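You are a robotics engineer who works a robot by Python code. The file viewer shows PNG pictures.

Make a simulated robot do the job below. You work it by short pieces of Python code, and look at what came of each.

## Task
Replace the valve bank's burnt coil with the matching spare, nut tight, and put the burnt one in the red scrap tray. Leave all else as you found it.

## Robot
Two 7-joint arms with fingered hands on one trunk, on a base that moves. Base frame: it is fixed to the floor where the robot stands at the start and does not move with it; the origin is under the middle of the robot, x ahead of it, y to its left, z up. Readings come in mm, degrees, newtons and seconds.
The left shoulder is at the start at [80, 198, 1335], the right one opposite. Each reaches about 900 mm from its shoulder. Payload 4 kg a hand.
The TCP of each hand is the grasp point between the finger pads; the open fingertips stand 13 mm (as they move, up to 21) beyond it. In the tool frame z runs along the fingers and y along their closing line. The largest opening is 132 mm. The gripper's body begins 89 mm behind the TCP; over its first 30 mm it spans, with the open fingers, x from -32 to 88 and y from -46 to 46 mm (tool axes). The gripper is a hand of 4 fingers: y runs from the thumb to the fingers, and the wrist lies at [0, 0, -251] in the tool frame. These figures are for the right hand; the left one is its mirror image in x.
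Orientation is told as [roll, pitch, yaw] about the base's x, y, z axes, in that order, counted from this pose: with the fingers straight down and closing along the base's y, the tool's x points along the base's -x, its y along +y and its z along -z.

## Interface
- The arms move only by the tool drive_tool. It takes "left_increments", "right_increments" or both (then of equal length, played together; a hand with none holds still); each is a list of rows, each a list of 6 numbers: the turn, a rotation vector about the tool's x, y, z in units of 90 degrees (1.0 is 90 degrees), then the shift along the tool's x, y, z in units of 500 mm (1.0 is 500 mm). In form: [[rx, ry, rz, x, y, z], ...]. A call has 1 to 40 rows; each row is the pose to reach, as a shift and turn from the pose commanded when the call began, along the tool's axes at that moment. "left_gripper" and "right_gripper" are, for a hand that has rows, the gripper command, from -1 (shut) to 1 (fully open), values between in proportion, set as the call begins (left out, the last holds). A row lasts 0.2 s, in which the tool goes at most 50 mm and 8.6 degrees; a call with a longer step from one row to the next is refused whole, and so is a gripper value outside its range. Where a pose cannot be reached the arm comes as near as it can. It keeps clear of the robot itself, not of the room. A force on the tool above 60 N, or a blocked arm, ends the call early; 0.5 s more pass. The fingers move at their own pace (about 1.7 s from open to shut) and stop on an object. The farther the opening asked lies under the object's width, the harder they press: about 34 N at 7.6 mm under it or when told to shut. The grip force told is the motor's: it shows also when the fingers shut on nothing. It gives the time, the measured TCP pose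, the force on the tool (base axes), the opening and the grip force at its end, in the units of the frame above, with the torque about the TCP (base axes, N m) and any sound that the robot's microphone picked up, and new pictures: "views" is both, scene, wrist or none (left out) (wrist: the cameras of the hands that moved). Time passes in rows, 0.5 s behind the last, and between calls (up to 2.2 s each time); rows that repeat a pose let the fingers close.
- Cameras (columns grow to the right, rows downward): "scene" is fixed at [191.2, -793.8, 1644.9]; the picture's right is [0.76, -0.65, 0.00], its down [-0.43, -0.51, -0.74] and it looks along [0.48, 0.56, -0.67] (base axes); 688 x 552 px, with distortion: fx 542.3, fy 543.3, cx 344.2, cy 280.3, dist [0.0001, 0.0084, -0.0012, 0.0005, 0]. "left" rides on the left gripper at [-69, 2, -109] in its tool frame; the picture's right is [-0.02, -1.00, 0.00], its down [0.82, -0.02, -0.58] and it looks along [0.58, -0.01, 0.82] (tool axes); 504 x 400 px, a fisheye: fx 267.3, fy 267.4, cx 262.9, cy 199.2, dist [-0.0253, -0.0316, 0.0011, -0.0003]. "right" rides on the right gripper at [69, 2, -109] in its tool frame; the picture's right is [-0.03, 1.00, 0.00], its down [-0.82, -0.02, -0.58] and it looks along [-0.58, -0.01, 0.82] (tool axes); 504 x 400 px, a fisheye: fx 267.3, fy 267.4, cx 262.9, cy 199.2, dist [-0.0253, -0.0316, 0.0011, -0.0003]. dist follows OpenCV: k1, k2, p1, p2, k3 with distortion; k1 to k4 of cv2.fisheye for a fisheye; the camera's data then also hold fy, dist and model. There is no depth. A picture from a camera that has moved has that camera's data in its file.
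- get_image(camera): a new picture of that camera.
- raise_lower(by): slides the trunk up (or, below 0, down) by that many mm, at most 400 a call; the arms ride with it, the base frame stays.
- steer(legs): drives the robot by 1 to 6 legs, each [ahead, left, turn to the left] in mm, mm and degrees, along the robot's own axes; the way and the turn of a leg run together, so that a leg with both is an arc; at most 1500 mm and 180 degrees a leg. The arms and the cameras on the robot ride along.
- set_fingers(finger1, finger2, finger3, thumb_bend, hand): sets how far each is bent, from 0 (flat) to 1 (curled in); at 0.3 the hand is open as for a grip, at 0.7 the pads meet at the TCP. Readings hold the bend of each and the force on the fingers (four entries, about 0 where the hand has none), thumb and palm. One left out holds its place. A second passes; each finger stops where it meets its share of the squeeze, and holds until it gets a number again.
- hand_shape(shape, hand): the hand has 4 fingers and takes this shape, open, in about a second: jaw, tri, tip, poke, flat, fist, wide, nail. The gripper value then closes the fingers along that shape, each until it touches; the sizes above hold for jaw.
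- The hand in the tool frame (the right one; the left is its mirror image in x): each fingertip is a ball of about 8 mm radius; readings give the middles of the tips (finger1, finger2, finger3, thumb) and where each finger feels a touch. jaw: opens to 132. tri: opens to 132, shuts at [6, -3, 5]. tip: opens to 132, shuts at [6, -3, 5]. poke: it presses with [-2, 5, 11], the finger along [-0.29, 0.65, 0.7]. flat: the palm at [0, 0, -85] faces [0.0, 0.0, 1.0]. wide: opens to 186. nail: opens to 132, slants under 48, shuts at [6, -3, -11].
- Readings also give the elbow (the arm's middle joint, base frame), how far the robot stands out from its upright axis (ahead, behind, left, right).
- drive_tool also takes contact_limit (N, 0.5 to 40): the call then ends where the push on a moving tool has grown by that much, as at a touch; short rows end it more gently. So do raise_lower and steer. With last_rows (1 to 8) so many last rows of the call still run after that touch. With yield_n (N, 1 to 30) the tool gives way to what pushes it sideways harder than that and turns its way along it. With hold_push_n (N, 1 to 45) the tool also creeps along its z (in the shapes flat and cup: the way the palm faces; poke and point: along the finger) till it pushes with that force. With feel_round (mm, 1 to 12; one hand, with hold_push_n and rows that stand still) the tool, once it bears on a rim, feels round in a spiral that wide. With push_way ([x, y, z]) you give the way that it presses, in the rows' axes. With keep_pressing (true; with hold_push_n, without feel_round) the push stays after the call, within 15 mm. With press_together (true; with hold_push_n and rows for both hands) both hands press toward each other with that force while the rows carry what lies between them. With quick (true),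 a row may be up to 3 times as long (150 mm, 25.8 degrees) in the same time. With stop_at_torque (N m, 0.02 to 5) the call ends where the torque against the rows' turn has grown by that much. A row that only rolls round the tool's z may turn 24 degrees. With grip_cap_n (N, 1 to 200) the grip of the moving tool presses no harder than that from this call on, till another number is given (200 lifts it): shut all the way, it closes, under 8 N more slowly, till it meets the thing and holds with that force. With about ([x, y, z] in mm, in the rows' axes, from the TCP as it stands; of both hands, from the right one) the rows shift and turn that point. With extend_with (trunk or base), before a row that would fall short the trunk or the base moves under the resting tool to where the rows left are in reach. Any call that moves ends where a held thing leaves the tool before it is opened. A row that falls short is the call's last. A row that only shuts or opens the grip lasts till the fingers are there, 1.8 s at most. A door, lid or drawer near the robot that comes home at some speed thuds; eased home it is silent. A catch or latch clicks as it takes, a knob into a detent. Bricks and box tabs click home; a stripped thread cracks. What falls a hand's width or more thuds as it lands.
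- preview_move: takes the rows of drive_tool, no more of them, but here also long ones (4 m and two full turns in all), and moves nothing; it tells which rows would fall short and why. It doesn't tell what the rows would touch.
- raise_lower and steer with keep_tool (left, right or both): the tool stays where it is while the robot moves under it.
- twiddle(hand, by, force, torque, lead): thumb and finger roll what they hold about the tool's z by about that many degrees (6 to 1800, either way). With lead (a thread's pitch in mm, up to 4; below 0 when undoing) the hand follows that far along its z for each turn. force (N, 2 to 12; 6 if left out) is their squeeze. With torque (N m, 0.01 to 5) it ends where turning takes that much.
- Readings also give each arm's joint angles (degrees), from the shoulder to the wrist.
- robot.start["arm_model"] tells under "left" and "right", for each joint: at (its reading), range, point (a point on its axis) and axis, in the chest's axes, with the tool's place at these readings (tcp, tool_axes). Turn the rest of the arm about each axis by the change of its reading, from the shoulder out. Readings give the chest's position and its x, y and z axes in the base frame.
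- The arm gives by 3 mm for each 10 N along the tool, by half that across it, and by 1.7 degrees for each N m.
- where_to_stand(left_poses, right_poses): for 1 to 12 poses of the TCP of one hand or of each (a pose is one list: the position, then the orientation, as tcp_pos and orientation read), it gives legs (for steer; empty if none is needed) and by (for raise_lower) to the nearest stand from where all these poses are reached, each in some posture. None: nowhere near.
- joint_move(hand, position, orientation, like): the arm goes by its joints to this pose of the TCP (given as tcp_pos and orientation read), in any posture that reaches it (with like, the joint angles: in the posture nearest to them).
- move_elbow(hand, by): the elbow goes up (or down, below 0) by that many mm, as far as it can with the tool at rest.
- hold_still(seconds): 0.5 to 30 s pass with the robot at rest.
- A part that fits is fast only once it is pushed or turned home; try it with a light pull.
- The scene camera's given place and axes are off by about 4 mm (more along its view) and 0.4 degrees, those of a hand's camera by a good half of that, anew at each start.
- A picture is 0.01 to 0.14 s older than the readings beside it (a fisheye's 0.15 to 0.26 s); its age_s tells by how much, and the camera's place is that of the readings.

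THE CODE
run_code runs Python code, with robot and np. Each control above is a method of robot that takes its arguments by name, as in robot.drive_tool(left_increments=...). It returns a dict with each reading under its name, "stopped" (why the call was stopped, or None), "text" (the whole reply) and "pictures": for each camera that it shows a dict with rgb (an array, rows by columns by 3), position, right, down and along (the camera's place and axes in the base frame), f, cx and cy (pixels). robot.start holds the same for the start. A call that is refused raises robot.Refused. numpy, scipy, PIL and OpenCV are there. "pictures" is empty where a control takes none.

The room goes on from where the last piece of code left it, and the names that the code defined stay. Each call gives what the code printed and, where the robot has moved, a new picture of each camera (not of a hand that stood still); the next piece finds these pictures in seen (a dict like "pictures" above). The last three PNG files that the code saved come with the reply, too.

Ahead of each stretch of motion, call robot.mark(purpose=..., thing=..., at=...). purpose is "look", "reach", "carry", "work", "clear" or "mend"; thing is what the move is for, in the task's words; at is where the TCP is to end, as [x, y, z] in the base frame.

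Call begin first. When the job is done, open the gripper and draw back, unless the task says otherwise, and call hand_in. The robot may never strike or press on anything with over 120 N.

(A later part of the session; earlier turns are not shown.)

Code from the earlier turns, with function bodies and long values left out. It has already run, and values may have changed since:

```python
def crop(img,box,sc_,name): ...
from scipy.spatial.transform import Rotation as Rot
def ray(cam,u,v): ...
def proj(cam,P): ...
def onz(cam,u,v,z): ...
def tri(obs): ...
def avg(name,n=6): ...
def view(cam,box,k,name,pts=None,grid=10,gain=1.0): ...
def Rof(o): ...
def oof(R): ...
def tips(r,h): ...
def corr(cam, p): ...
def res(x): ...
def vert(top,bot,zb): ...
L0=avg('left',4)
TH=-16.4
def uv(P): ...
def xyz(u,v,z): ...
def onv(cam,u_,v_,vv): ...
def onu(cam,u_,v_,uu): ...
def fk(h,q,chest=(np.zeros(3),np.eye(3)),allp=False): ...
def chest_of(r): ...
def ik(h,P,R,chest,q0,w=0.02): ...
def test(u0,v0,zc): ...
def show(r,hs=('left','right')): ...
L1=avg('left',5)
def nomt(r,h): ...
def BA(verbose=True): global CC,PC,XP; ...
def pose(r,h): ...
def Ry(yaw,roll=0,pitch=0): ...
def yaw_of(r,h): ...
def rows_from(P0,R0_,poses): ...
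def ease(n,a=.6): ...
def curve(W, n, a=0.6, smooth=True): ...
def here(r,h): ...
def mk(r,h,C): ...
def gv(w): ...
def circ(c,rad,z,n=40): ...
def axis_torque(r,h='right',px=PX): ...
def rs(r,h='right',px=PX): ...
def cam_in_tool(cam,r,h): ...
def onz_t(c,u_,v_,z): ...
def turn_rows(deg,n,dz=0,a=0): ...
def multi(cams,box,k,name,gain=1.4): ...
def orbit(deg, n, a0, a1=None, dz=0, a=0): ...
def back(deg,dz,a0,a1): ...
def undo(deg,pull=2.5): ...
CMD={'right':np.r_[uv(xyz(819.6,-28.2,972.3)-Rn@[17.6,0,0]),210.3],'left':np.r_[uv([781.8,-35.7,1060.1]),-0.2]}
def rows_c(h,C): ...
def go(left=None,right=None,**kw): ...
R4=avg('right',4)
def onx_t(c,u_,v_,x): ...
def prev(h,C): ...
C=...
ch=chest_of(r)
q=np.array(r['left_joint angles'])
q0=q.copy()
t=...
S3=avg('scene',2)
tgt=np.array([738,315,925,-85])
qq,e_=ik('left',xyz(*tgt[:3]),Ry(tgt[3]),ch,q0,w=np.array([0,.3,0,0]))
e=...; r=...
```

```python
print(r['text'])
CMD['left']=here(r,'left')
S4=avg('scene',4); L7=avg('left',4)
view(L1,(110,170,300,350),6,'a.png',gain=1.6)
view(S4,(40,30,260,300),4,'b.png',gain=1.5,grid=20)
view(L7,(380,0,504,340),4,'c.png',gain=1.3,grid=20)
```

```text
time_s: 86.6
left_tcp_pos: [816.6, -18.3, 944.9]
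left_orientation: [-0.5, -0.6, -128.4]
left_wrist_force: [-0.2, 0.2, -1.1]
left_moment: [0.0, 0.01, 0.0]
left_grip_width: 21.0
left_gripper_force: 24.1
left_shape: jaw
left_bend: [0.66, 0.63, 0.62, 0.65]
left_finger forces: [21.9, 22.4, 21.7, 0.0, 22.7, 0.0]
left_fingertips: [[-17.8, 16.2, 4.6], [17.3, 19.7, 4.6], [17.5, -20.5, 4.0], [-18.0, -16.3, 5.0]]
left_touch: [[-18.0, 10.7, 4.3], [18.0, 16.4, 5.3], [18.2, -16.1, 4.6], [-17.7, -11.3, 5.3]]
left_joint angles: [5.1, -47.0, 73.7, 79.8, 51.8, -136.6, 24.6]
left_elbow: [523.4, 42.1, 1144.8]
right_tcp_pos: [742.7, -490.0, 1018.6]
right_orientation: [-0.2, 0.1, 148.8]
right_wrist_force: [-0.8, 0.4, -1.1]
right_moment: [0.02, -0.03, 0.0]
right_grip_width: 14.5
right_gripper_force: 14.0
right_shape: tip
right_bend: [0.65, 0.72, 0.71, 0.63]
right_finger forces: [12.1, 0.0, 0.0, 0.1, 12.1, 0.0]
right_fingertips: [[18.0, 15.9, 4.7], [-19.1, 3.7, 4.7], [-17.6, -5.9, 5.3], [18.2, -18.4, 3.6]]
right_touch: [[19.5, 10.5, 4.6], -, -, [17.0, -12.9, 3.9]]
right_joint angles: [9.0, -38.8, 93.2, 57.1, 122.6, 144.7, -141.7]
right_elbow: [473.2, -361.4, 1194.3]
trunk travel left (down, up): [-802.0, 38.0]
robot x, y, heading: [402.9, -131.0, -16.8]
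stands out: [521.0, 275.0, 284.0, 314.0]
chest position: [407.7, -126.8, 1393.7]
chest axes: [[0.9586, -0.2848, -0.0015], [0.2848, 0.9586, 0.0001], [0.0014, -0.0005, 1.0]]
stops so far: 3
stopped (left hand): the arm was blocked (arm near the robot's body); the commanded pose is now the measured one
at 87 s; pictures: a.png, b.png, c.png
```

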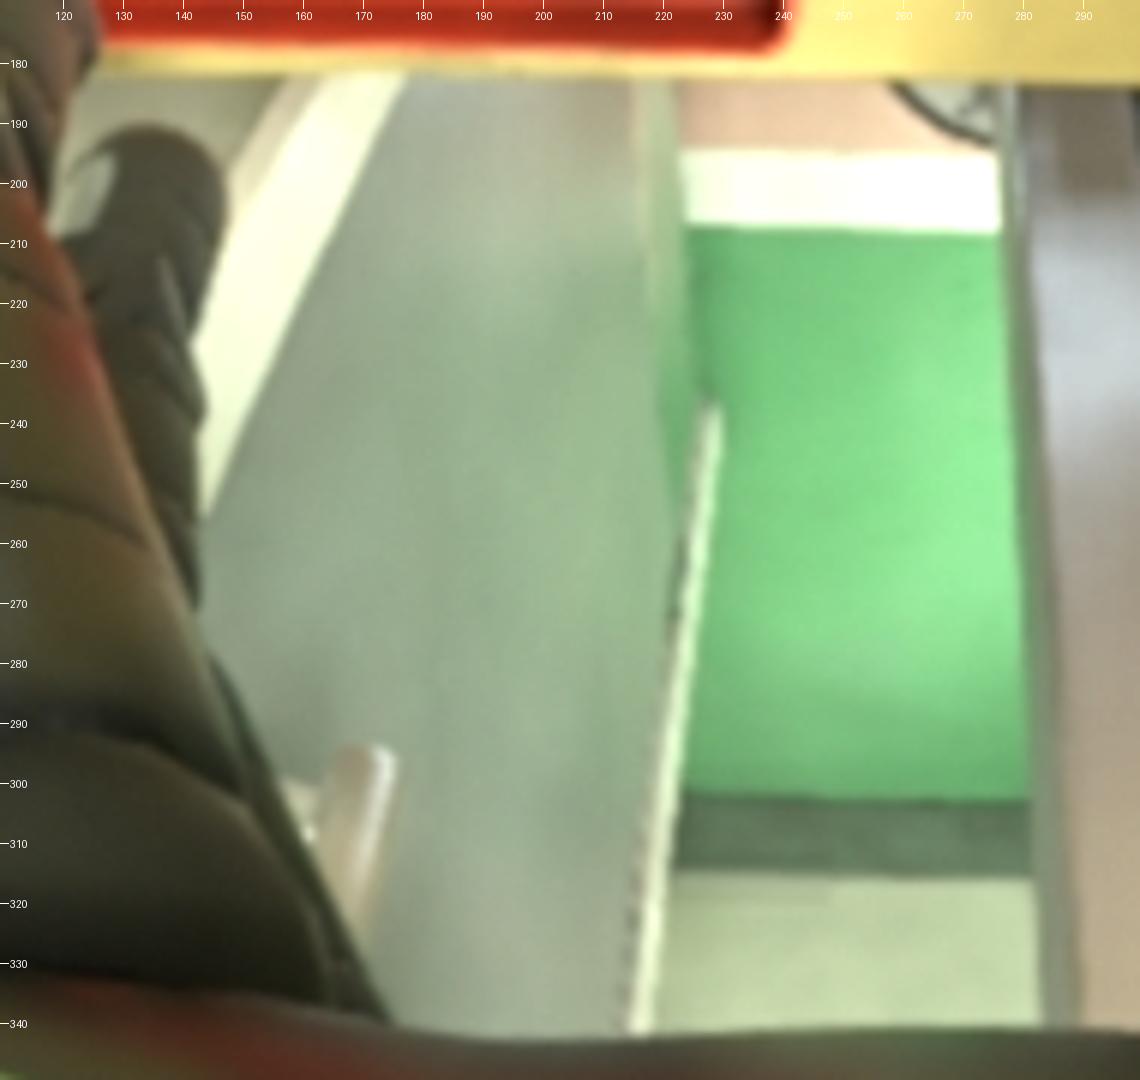

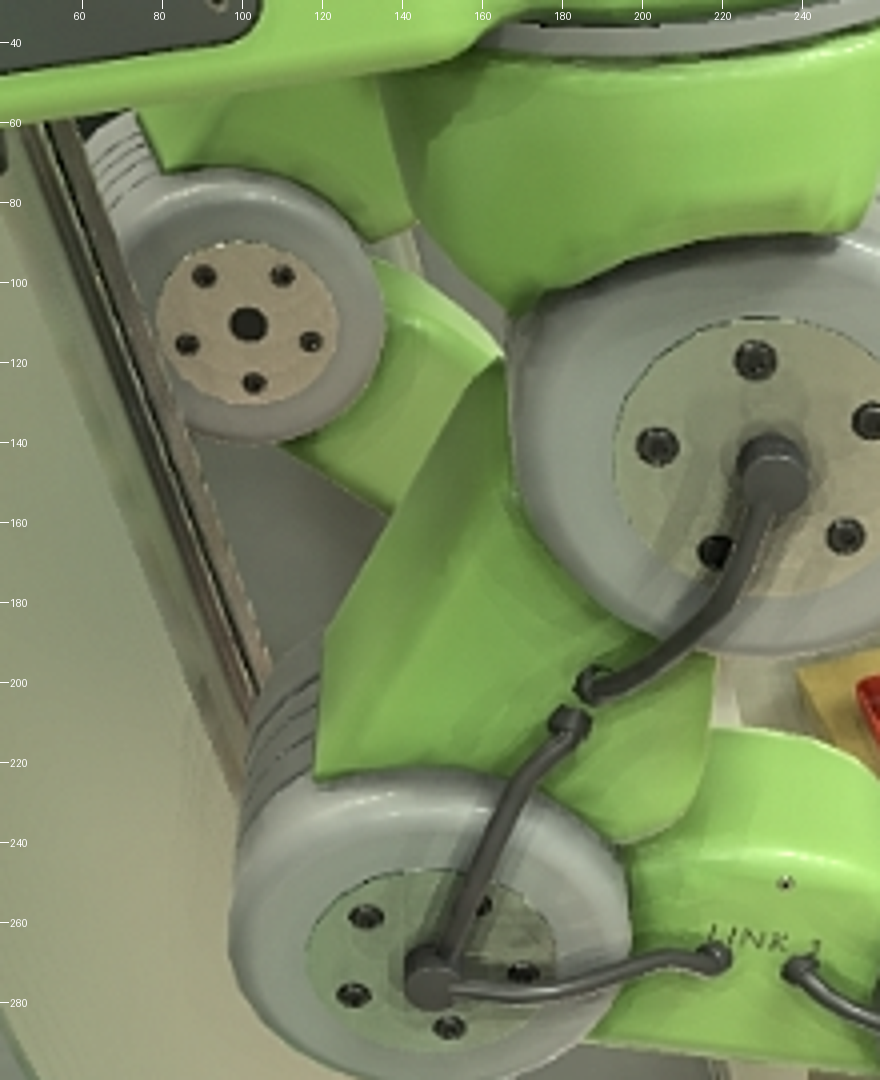

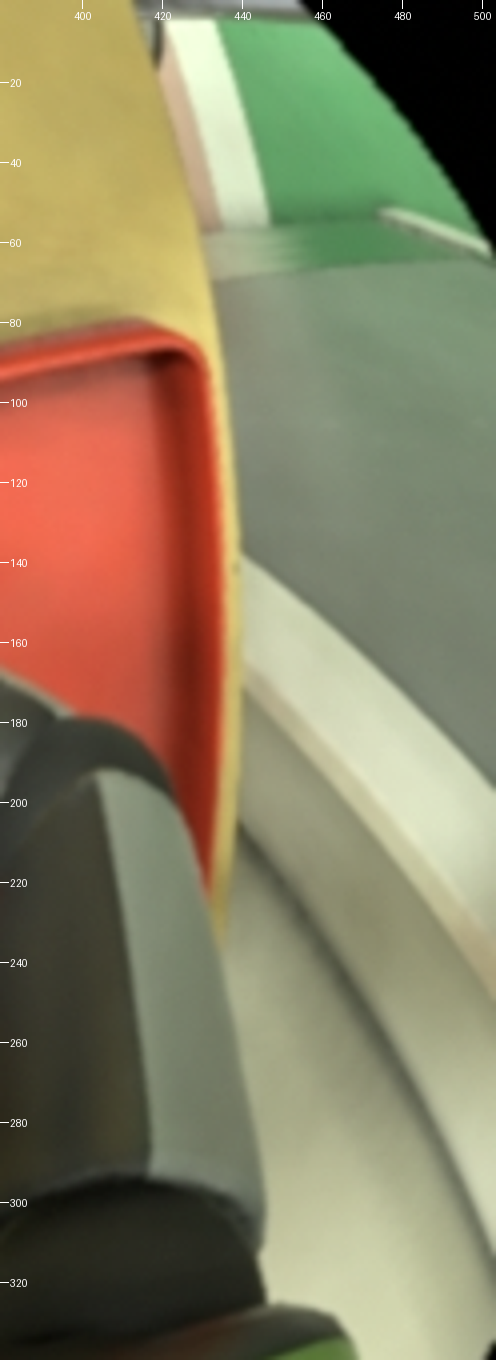

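```python
print('handle',onu(CC['L1'],170.5,296,452),onu(CC['L1'],166,318,452))
c4=corr(S4,PC['s']); ch=chest_of(r); q=np.array(r['left_joint angles']); pts=fk('left',q,ch,True)[2]
print('j3 centre',uv(pts[2]),'chest',uv(ch[0]))
for vv in (110,120,130): print('j3 face',onv(c4,101.5,110.5,vv),onv(c4,135.5,110.5,vv))
# column edges: far front edge and near front edge
for vv in (90,110,130): print('col far edge',onv(c4,58,60,vv),onv(c4,107,195,vv))
for vv in (-110,-130,-150): print('col near edge',onv(c4,48,62,vv),onv(c4,98,225,vv))
print('col from L1',[onu(CC['L1'],*p,uu) for uu in (300,340,380) for p in [(279,250),(283,335)]])
view(L0,(260,150,400,350),5,'a.png',gain=1.3)
print('col from L0 (x planes)')
for xx in (-120,-80,-40):
    for p in [(281,335),(292,335),(325,335),(374,275)]:
        o,d=ray(L0,*p); print(xx,p,o+d*(xx-o[0])/d[0])
for p in [(276,170),(350,172),(297,173),(333,174)]: print(onz(L0,*p,300),onz(L0,*p,250))
```

```text
handle [452.   337.33 930.27] [452.   335.5  975.14]
j3 centre [ 383.31  180.06 1279.35] chest [ 426.91   -6.53 1393.7 ]
j3 face [ 387.69  110.   1287.39] [ 432.75  110.   1278.51]
j3 face [ 387.43  120.   1283.08] [ 433.05  120.   1274.1 ]
j3 face [ 387.17  130.   1278.78] [ 433.35  130.   1269.69]
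col far edge [ 357.03   90.   1370.41] [ 357.16   90.   1164.45]
col far edge [ 355.72  110.   1363.68] [ 355.86  110.   1152.52]
col far edge [ 354.42  130.   1356.94] [ 354.56  130.   1140.59]
col near edge [ 360.96 -110.   1437.26] [ 349.18 -110.   1247.07]
col near edge [ 362.57 -130.   1444.  ] [ 351.19 -130.   1260.24]
col near edge [ 364.17 -150.   1450.75] [ 353.19 -150.   1273.4 ]
col from L1 [array([300.  , 134.48, 663.49]), array([300.  , 134.99, 920.41]), array([340.  , 138.53, 702.05]), array([340.  , 139.  , 939.44]), array([380.  , 142.57, 740.61]), array([380.  , 143.  , 958.46])]
col from L0 (x planes)
-120 (281, 335) [-120.    144.28  855.85]
-120 (292, 335) [-120.    120.88  856.46]
-120 (325, 335) [-120.     49.16  860.91]
-120 (374, 275) [-120.   -111.89  698.26]
-80 (281, 335) [-80.   148.16 874.83]
-80 (292, 335) [-80.   126.54 875.39]
-80 (325, 335) [-80.    60.28 879.5 ]
-80 (374, 275) [-80.   -88.54 729.22]
-40 (281, 335) [-40.   152.05 893.8 ]
-40 (292, 335) [-40.   132.2  894.32]
-40 (325, 335) [-40.    71.39 898.09]
-40 (374, 275) [-40.   -65.19 760.17]
[-38.78 139.43 300.  ] [-66.41 135.95 250.  ]
[ -35.88 -127.81  300.  ] [ -63.33 -147.87  250.  ]
[-48.35  65.53 300.  ] [-76.58  57.47 250.  ]
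[-47.18 -64.89 300.  ] [-75.33 -81.05 250.  ]
at 87 s; pictures: a.png
```

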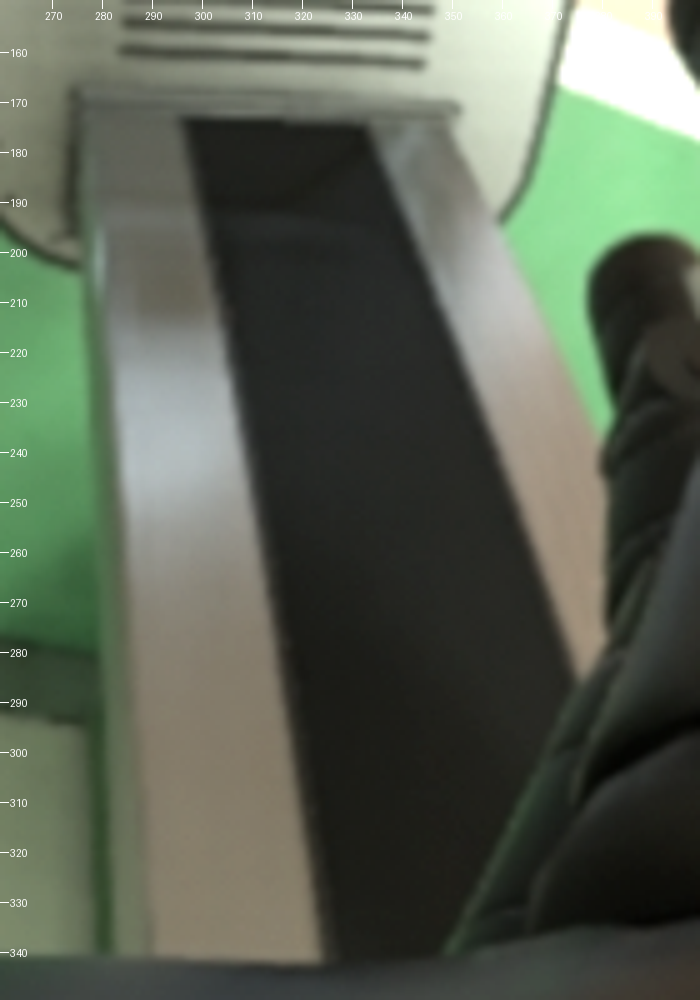

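```python
C=curve([CMD['left'],[815,192,945,-112],[880,195,945,-105]],7,a=.4)
t=prev('left',C); print(t)
if 'short' not in t:
    robot.mark(purpose='mend',thing='left arm, away from the column',at=xyz(*C[-1,:3]).tolist())
    r=go(left=C,views='none'); show(r,['left'])
```

```text
every row is in reach
t 88.4 stopped None
left uvz [880.94 196.21 945.1 ] ori [  -0.4   -0.7 -105. ] F [-0.7, 0.8, -1.5] M [0.03, 0.01, 0.02] w 21.0 gf 24.2 q [1.4, -25.9, 72.2, 58.9, 50.1, -133.8, 33.5]
at 88 s; pictures: scene, left
```

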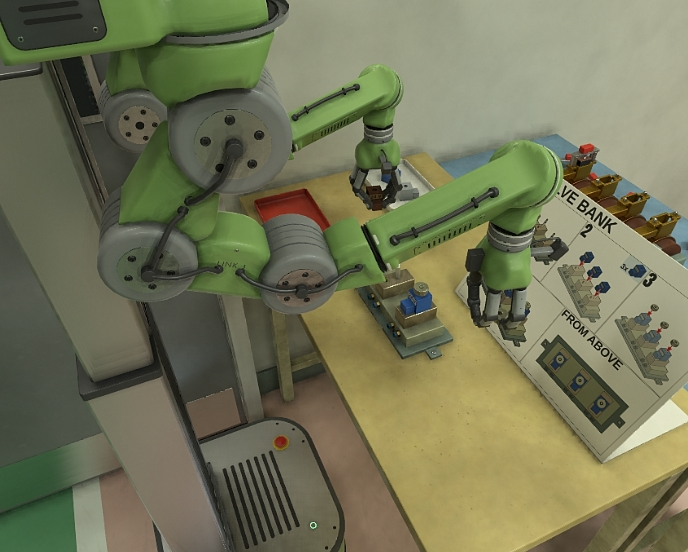

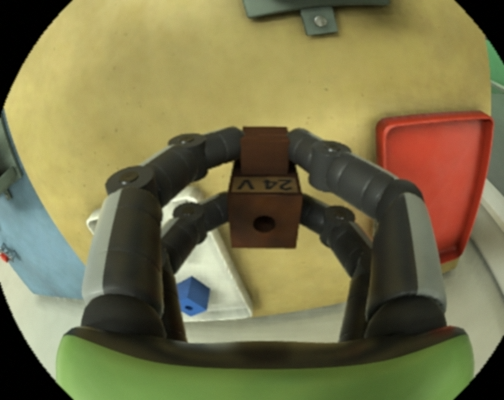

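```python
ch=chest_of(r); q=np.array(r['left_joint angles']); q0=q.copy(); q0[1]=-20
tgt=np.array([740,305,916,-85])
qq,e_=ik('left',xyz(*tgt[:3]),Ry(tgt[3]),ch,q0,w=np.array([0,.3,0,0])); print(qq,e_)
for t in np.linspace(0,1,6):
    P,R,pts=fk('left',q+(qq-q)*t,ch,True); print(uv(P),uv(pts[2]),uv(pts[3]))
robot.mark(purpose='carry',thing='burnt coil',at=xyz(740,305,870).tolist())
try:
    r=robot.joint_move(hand='left',position=xyz(*tgt[:3]).tolist(),orientation=[0,0,tgt[3]+TH],like=qq.tolist()); show(r,['left'])
    CMD['left']=tgt.astype(float) if not r['stopped'] else here(r,'left')
except robot.Refused as e: print('refused',e)
```

```text
[  26.18  -20.     17.16  118.77   67.36 -156.4    46.31] 2.014826353524714e-13
[880.96 196.6  946.48] [ 432.69  189.17 1242.78] [ 578.98  192.37 1152.76]
[861.62 225.99 932.72] [ 436.21  183.17 1241.29] [ 564.28  197.11 1127.63]
[836.67 252.24 922.28] [ 440.23  177.78 1239.88] [ 545.72  198.61 1105.89]
[807.19 274.47 915.71] [ 444.66  173.03 1238.53] [ 524.48  196.11 1088.16]
[774.51 292.13 913.5 ] [ 449.42  168.94 1237.24] [ 501.86  189.18 1074.9 ]
[740. 305. 916.] [ 454.44  165.55 1236.02] [ 479.29  177.73 1066.47]
t 90.2 stopped stopped (right hand): the arm was blocked; the commanded pose is now the measured one
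left uvz [784.05 289.55 913.9 ] ori [ -0.1  -0.9 -89.9] F [0.0, -0.7, -0.5] M [-0.03, 0.0, 0.0] w 21.0 gf 24.3 q [20.4, -43.9, 70.7, 75.6, 47.2, -129.0, 26.3]
at 90 s; hardest press of base, trunk or arm so far: 85 N; pictures: scene, left
```

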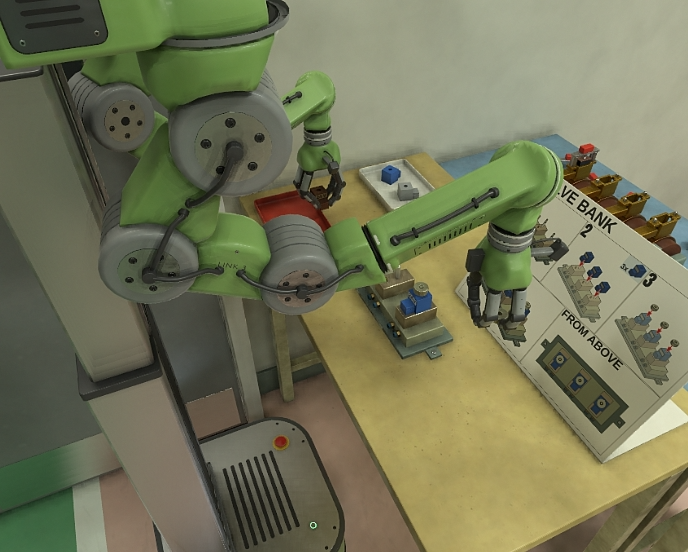

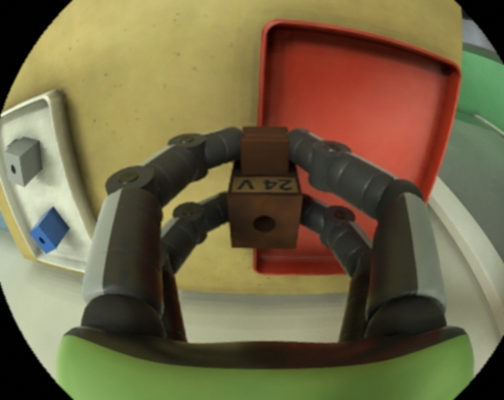

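```python
print(r['text'])
ch=chest_of(r); q=np.array(r['left_joint angles']); pts=fk('left',q,ch,True)[2]; print([uv(p) for p in pts])
print([uv(p) for p in fk('right',np.array(r['right_joint angles']),ch,True)[2]])
S5=avg('scene',3); L8=avg('left',5); R6=avg('right',3)
multi([S4,S5],(40,40,360,330),2,'a.png',gain=1.3); multi([R4,R6],(222,105,304,180),7,'c.png')
view(L8,(0,80,120,290),5,'b.png',gain=1.2)
```

```text
time_s: 90.2
left_tcp_pos: [833.9, 56.4, 913.9]
left_orientation: [-0.1, -0.9, -106.3]
left_wrist_force: [0.0, -0.7, -0.5]
left_moment: [-0.03, 0.0, 0.0]
left_grip_width: 21.0
left_gripper_force: 24.3
left_shape: jaw
left_bend: [0.66, 0.63, 0.62, 0.65]
left_finger forces: [22.0, 22.3, 21.5, 0.1, 22.6, 0.0]
left_fingertips: [[-17.8, 16.2, 4.6], [17.3, 19.7, 4.6], [17.5, -20.5, 4.0], [-18.0, -16.3, 5.0]]
left_touch: [[-17.8, 11.3, 4.1], [18.4, 16.0, 4.3], [18.3, -15.6, 5.4], [-18.0, -11.1, 5.5]]
left_joint angles: [20.4, -43.9, 70.7, 75.6, 47.2, -129.0, 26.3]
left_elbow: [530.0, 41.0, 1135.9]
right_tcp_pos: [741.8, -489.6, 1019.6]
right_orientation: [-0.1, 0.1, 148.7]
right_wrist_force: [-0.6, -0.4, 0.6]
right_moment: [-0.04, 0.04, -0.01]
right_grip_width: 14.5
right_gripper_force: 14.0
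right_shape: tip
right_bend: [0.65, 0.72, 0.71, 0.63]
right_finger forces: [12.0, 0.1, 0.1, 0.0, 12.1, 0.0]
right_fingertips: [[18.0, 15.9, 4.7], [-19.1, 3.7, 4.7], [-17.6, -5.9, 5.3], [18.2, -18.4, 3.6]]
right_touch: [[19.1, 11.1, 5.1], -, -, [17.1, -13.7, 4.2]]
right_joint angles: [9.0, -39.0, 93.8, 56.8, 122.2, 145.2, -142.1]
right_elbow: [473.1, -359.7, 1190.6]
the left upper arm leant on something, up to 90 N
trunk travel left (down, up): [-799.0, 41.0]
robot x, y, heading: [402.9, -131.0, -16.8]
stands out: [521.0, 275.0, 361.0, 314.0]
chest position: [406.5, -126.8, 1390.2]
chest axes: [[0.9586, -0.2848, -0.0018], [0.2848, 0.9586, -0.0002], [0.0018, -0.0004, 1.0]]
hardest press of base, trunk or arm so far: 85 N
stops so far: 4
stopped (right hand): the arm was blocked; the commanded pose is now the measured one
[array([ 504.65,  190.34, 1490.32]), array([ 504.57,  190.32, 1390.32]), array([ 395.25,  149.98, 1269.32]), array([ 496.46,  187.33, 1135.63]), array([ 593.17,  223.  , 1121.33]), array([ 783.3 ,  293.21, 1165.83]), array([ 783.13,  291.98, 1095.84])]
[array([ 503.64, -204.76, 1490.4 ]), array([ 503.56, -204.76, 1390.3 ]), array([ 399.16, -187.95, 1259.81]), array([ 555.05, -213.08, 1192.35]), array([ 657.84, -229.6 , 1194.71]), array([ 848.33, -260.24, 1270.97]), array([ 848.46, -260.15, 1200.97])]
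at 90 s; hardest press of base, trunk or arm so far: 85 N; pictures: a.png, c.png, b.png
```

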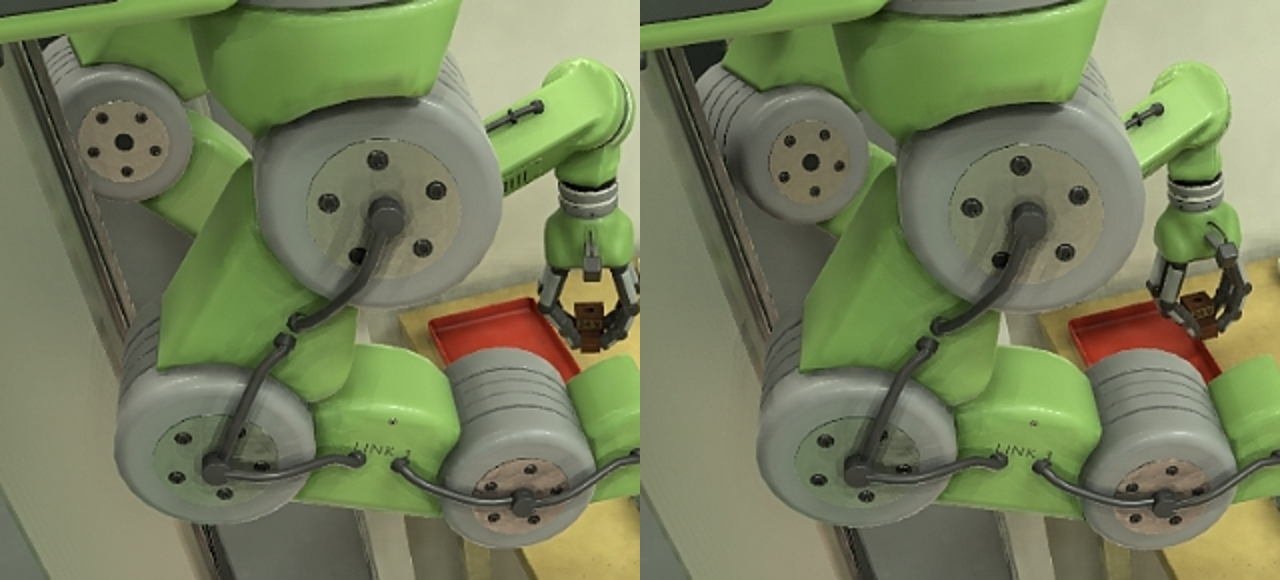

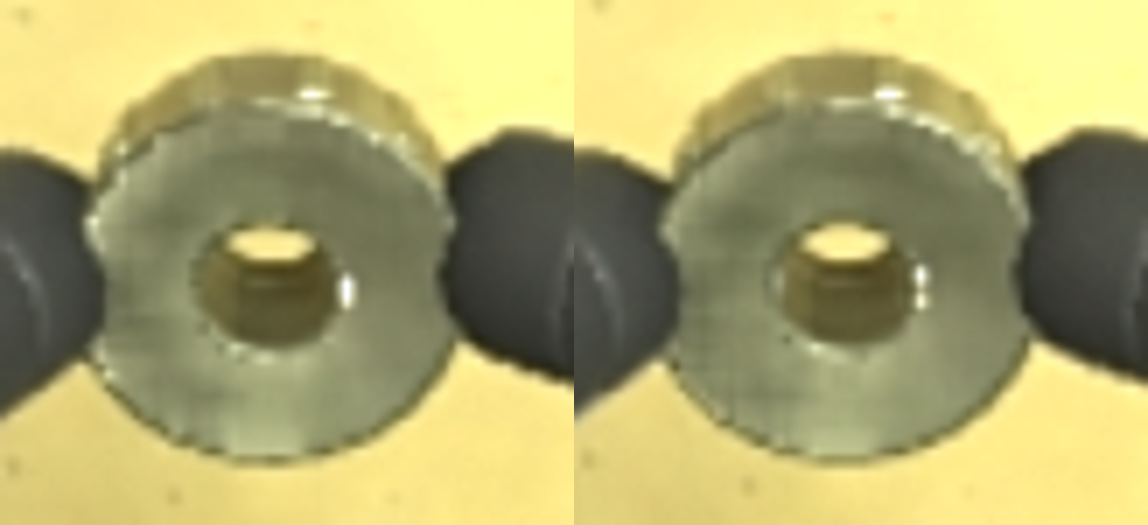

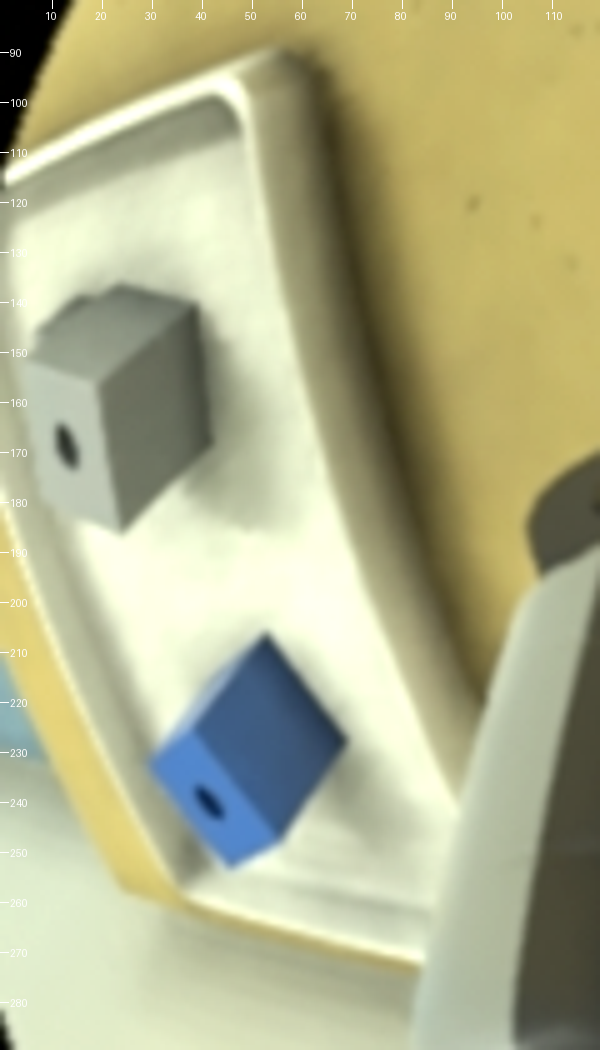

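```python
CMD['left']=here(r,'left'); CMD['right']=here(r,'right')
def rows_abs(r,h,C):   # from the measured pose (after a stop), levelling the hand on the way
    P0,R0_=pose(r,h); n=len(C); out=[]
    tilt=Rot.from_matrix(R0_@Ry(yaw_of(r,h)).T).as_rotvec()
    return rows_from(P0,R0_,[(xyz(*c[:3]),Rot.from_rotvec(tilt*max(0,1-(i+1)/min(n,4))).as_matrix()@Ry(c[3])) for i,c in enumerate(C)])
CL=curve([CMD['left'],[826,305,912,-88]],5,a=.4); CR=curve([CMD['right'],[872,-243,992,168]],5,a=.4)
a=dict(left_increments=rows_abs(r,'left',CL),right_increments=rows_abs(r,'right',CR))
t=robot.preview_move(**a)['text'].split('\n')[0]; print(t)
robot.mark(purpose='mend',thing='left arm, away from the column',at=xyz(*CL[-1,:3]).tolist())
r=robot.drive_tool(**a,views='none'); show(r); print([l for l in r['text'].split('\n') if 'lean' in l or 'press' in l or 'chest pos' in l])
CMD['left']=CL[-1].copy(); CMD['right']=CR[-1].copy()
```

```text
every row is in reach
t 91.8 stopped None
left uvz [826.86 302.77 913.6 ] ori [  0.3  -0.1 -88.3] F [0.6, -0.6, -0.5] M [0.0, 0.03, -0.02] w 21.0 gf 23.9 q [19.8, -34.0, 69.4, 67.0, 45.9, -127.9, 27.8]
right uvz [ 872.63 -240.92  992.2 ] ori [ -0.1  -0.2 168.1] F [-0.1, 0.4, -0.1] M [-0.03, -0.03, -0.01] w 14.5 gf 14.1 q [5.7, -31.5, 86.0, 54.6, 125.8, 140.4, -138.1]
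['the left upper arm leant on something, up to 32 N', 'chest position: [406.3, -126.7, 1390.2]', 'hardest press of base, trunk or arm so far: 85 N']
at 92 s; hardest press of base, trunk or arm so far: 85 N; pictures: scene, right, left
```

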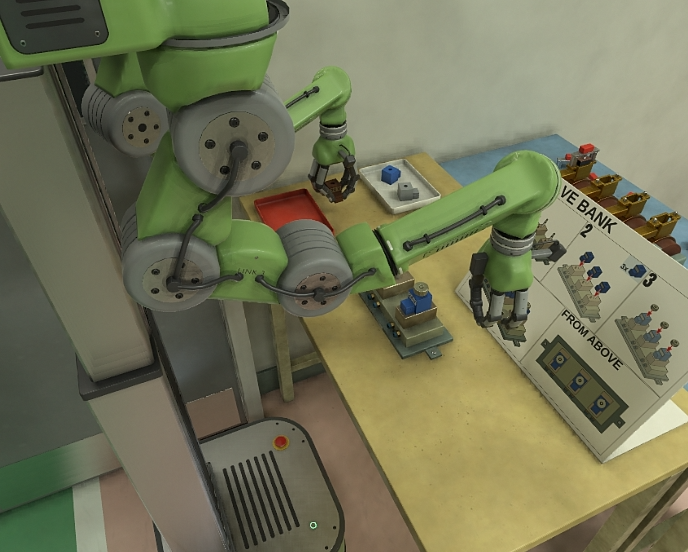

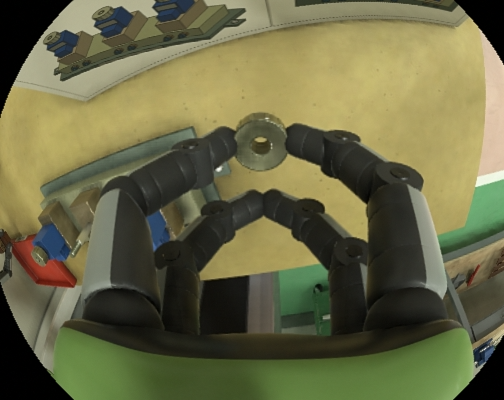

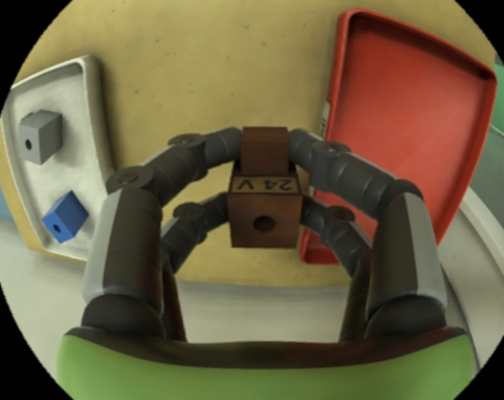

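```python
L9=avg('left',5); r9=r
def notes(r): print([l for l in r['text'].split('\n') if any(k in l for k in ('lean','chest pos','heading','sound','heard','thud','click','crack'))])
robot.mark(purpose='carry',thing='burnt coil',at=xyz(738,303,870).tolist())
r=robot.steer(legs=[[-88,0,0]]); show(r); notes(r)
CMD['left']=here(r,'left'); CMD['right']=here(r,'right')
```

```text
t 93.5 stopped None
left uvz [732.09 304.59 914.7 ] ori [  0.5  -0.1 -88.2] F [-0.7, 0.1, -1.3] M [0.02, 0.01, -0.01] w 21.0 gf 24.0 q [19.8, -33.9, 69.3, 67.0, 45.9, -127.8, 27.8]
right uvz [ 776.77 -242.14  994.1 ] ori [ -0.2   0.2 168. ] F [-0.8, 0.1, -0.6] M [-0.04, 0.02, 0.05] w 14.5 gf 13.8 q [5.7, -31.6, 85.7, 55.0, 126.1, 140.1, -137.9]
['robot x, y, heading: [316.4, -99.4, -16.6]', 'chest position: [312.8, -99.5, 1388.9]']
at 93 s; hardest press of base, trunk or arm so far: 85 N; pictures: scene, right, left
```

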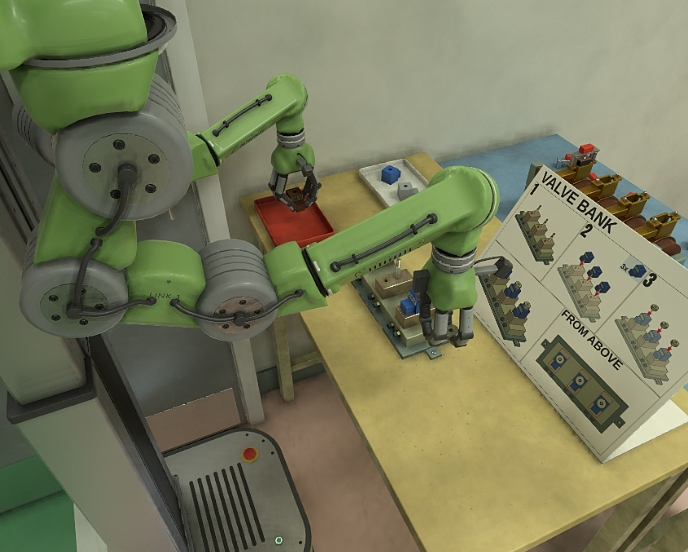

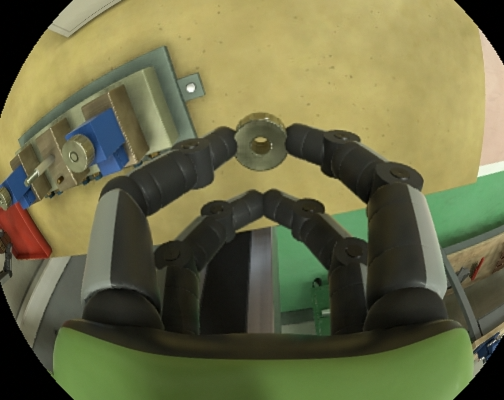

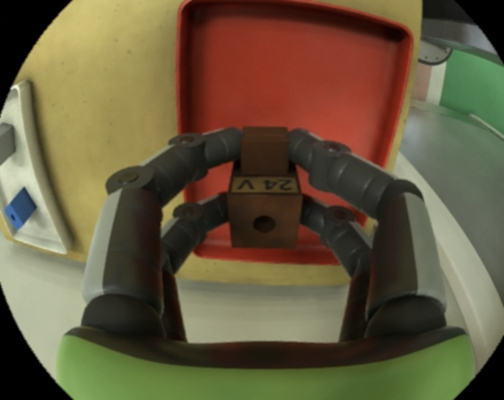

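```python
CMD['left']+= [3.5,0,-1.5,0]; CMD['right']+=[3.5,0,-1.5,0]   # the trunk was still swaying back at that reading
C=curve([CMD['left'],CMD['left']*[1,1,0,1]+[0,0,879,0]],4,a=.4)
r=go(left=C,views='none'); show(r,['left']); notes(r)
if not r['stopped']:
    C=curve([CMD['left'],CMD['left']-[0,0,14,0]],7,a=0)
    r=go(left=C,contact_limit=2.0,views='none'); show(r,['left']); notes(r)
```

```text
t 94.7 stopped None
left uvz [735.41 303.59 878.8 ] ori [  0.4  -0.2 -88.4] F [0.3, 0.1, -1.2] M [0.02, -0.02, 0.01] w 21.0 gf 24.4 q [19.7, -31.7, 63.7, 66.2, 41.7, -121.0, 23.7]
['robot x, y, heading: [316.9, -99.6, -16.5]', 'chest position: [320.6, -100.9, 1390.1]']
STOPPED stopped in row 7 (left hand): the force on the tool changed by as much as was asked; the commanded pose now lies on the row's line, as far along as the tool got
t 96.5 stopped stopped in row 7 (left hand): the force on the tool changed by as much as was asked; the commanded pose now lies on the row's line, as far along as the tool got
left uvz [735.27 303.34 869.8 ] ori [  0.4  -0.2 -88.4] F [-0.3, -0.8, 0.4] M [0.07, 0.06, -0.01] w 21.0 gf 24.1 q [19.6, -31.1, 62.4, 65.7, 40.7, -119.3, 22.8]
['robot x, y, heading: [316.9, -99.6, -16.5]', 'chest position: [320.6, -100.9, 1390.1]']
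at 96 s; hardest press of base, trunk or arm so far: 85 N; pictures: scene, right, left
```

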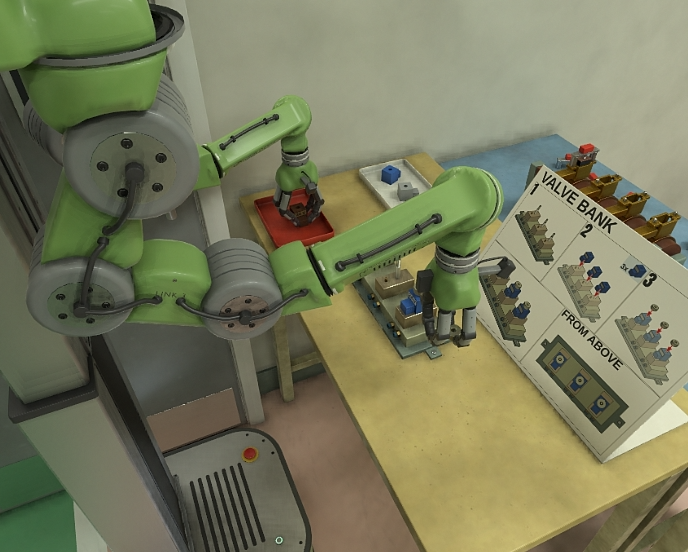

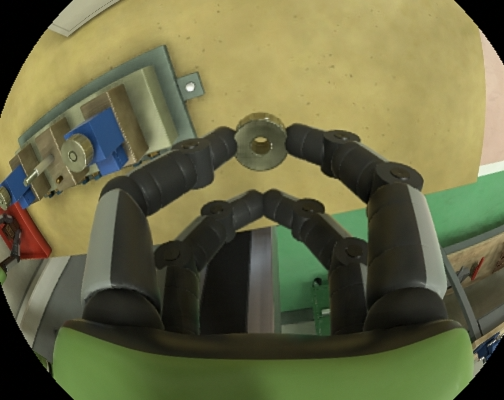

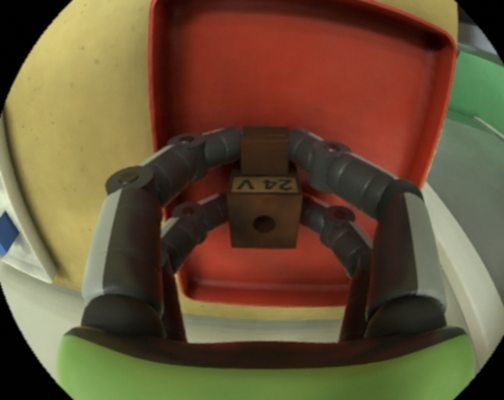

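```python
CMD['left'][2]=869.5
robot.mark(purpose='clear',thing='burnt coil',at=xyz(742,306,925).tolist())
c=CMD['left'].copy()
C=np.r_[[c],curve([c,c+[0,0,35,0],c+[8,3,58,3]],5,a=.4)]
r=go(left=C,left_gripper=gv(44),views='none'); show(r,['left']); notes(r)
if not r['stopped']:
    robot.mark(purpose='reach',thing='blue spare coil',at=xyz(1022.7,380.2,870).tolist())
    r=robot.steer(legs=[[92,0,0]]); show(r); notes(r)
```

```text
t 99.0 stopped None
left uvz [743.18 306.92 928.2 ] ori [  0.4  -0.2 -85.2] F [-0.2, -0.2, -0.9] M [0.0, -0.02, 0.03] w 45.0 gf 0.0 q [19.9, -33.6, 72.8, 64.5, 47.2, -129.9, 32.0]
['robot x, y, heading: [316.9, -99.6, -16.5]', 'chest position: [320.6, -101.0, 1390.1]']
t 100.8 stopped None
left uvz [838.68 307.92 927.9 ] ori [  0.3  -0.2 -85.3] F [0.1, -0.1, 0.4] M [-0.01, -0.01, 0.03] w 45.0 gf 0.0 q [20.0, -33.6, 72.9, 64.5, 47.3, -130.0, 32.0]
right uvz [ 879.27 -241.89  991.2 ] ori [  0.    0.  168.1] F [0.4, 0.3, 0.1] M [-0.03, -0.04, -0.02] w 14.5 gf 14.2 q [5.7, -31.7, 85.9, 55.1, 126.0, 140.2, -137.9]
['robot x, y, heading: [407.7, -128.5, -16.4]', 'chest position: [414.1, -129.2, 1390.4]']
at 101 s; hardest press of base, trunk or arm so far: 85 N; pictures: scene, right, left
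```

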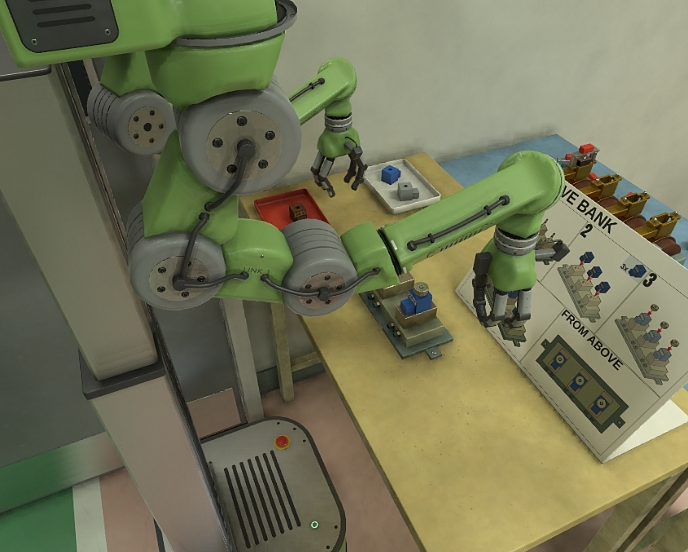

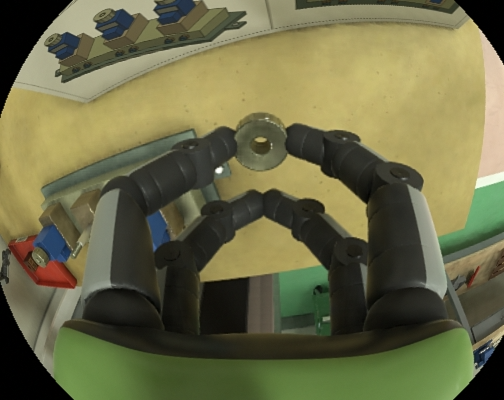

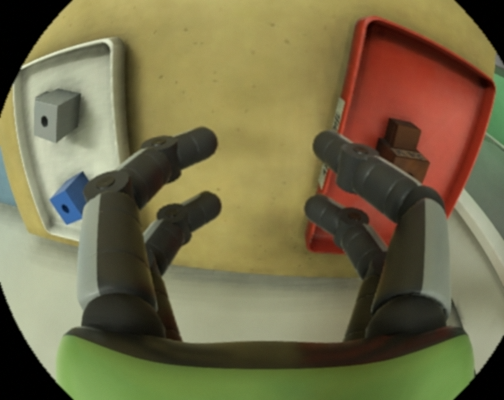

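```python
CMD['left']=here(r,'left')+[-2.5,0,0.5,0]; CMD['right']=here(r,'right')+[-2.5,0,0.5,0]
HOV=np.array([1022.7,380.0,925,24.7])
C=curve([CMD['left'],[960,352,945,-10],HOV],18,a=.25)
print(np.abs(np.diff(np.r_[[CMD['left']],C],axis=0)).max(0)); t=prev('left',C); print(t)
if 'short' not in t:
    r=go(left=np.r_[C,C[-1:]],left_gripper=gv(42),views='none'); show(r); notes(r)
    r10=r; L10=avg('left',6); S6=avg('scene',4)
    view(L10,(150,50,380,260),5,'a.png',gain=1.3); view(S6,(340,100,460,225),8,'b.png',gain=1.2)
```

```text
[12.7   4.77  2.96  7.61]
every row is in reach
t 105.4 stopped None
left uvz [1025.22  379.29  925.3 ] ori [-0.2 -0.3 24.5] F [-0.1, -0.4, 0.0] M [0.02, 0.02, -0.03] w 41.4 gf 0.2 q [20.4, 25.2, 48.8, 14.4, 34.3, -106.9, 128.3]
right uvz [ 877.1  -242.32  990.5 ] ori [  0.    0.1 168.1] F [0.0, -0.8, -0.5] M [-0.01, 0.0, 0.02] w 14.5 gf 14.5 q [5.7, -32.1, 86.6, 55.0, 125.6, 140.8, -138.4]
['robot x, y, heading: [407.3, -128.4, -16.4]', 'chest position: [411.4, -128.8, 1386.0]']
at 105 s; hardest press of base, trunk or arm so far: 85 N; pictures: scene, left, a.png, b.png
```

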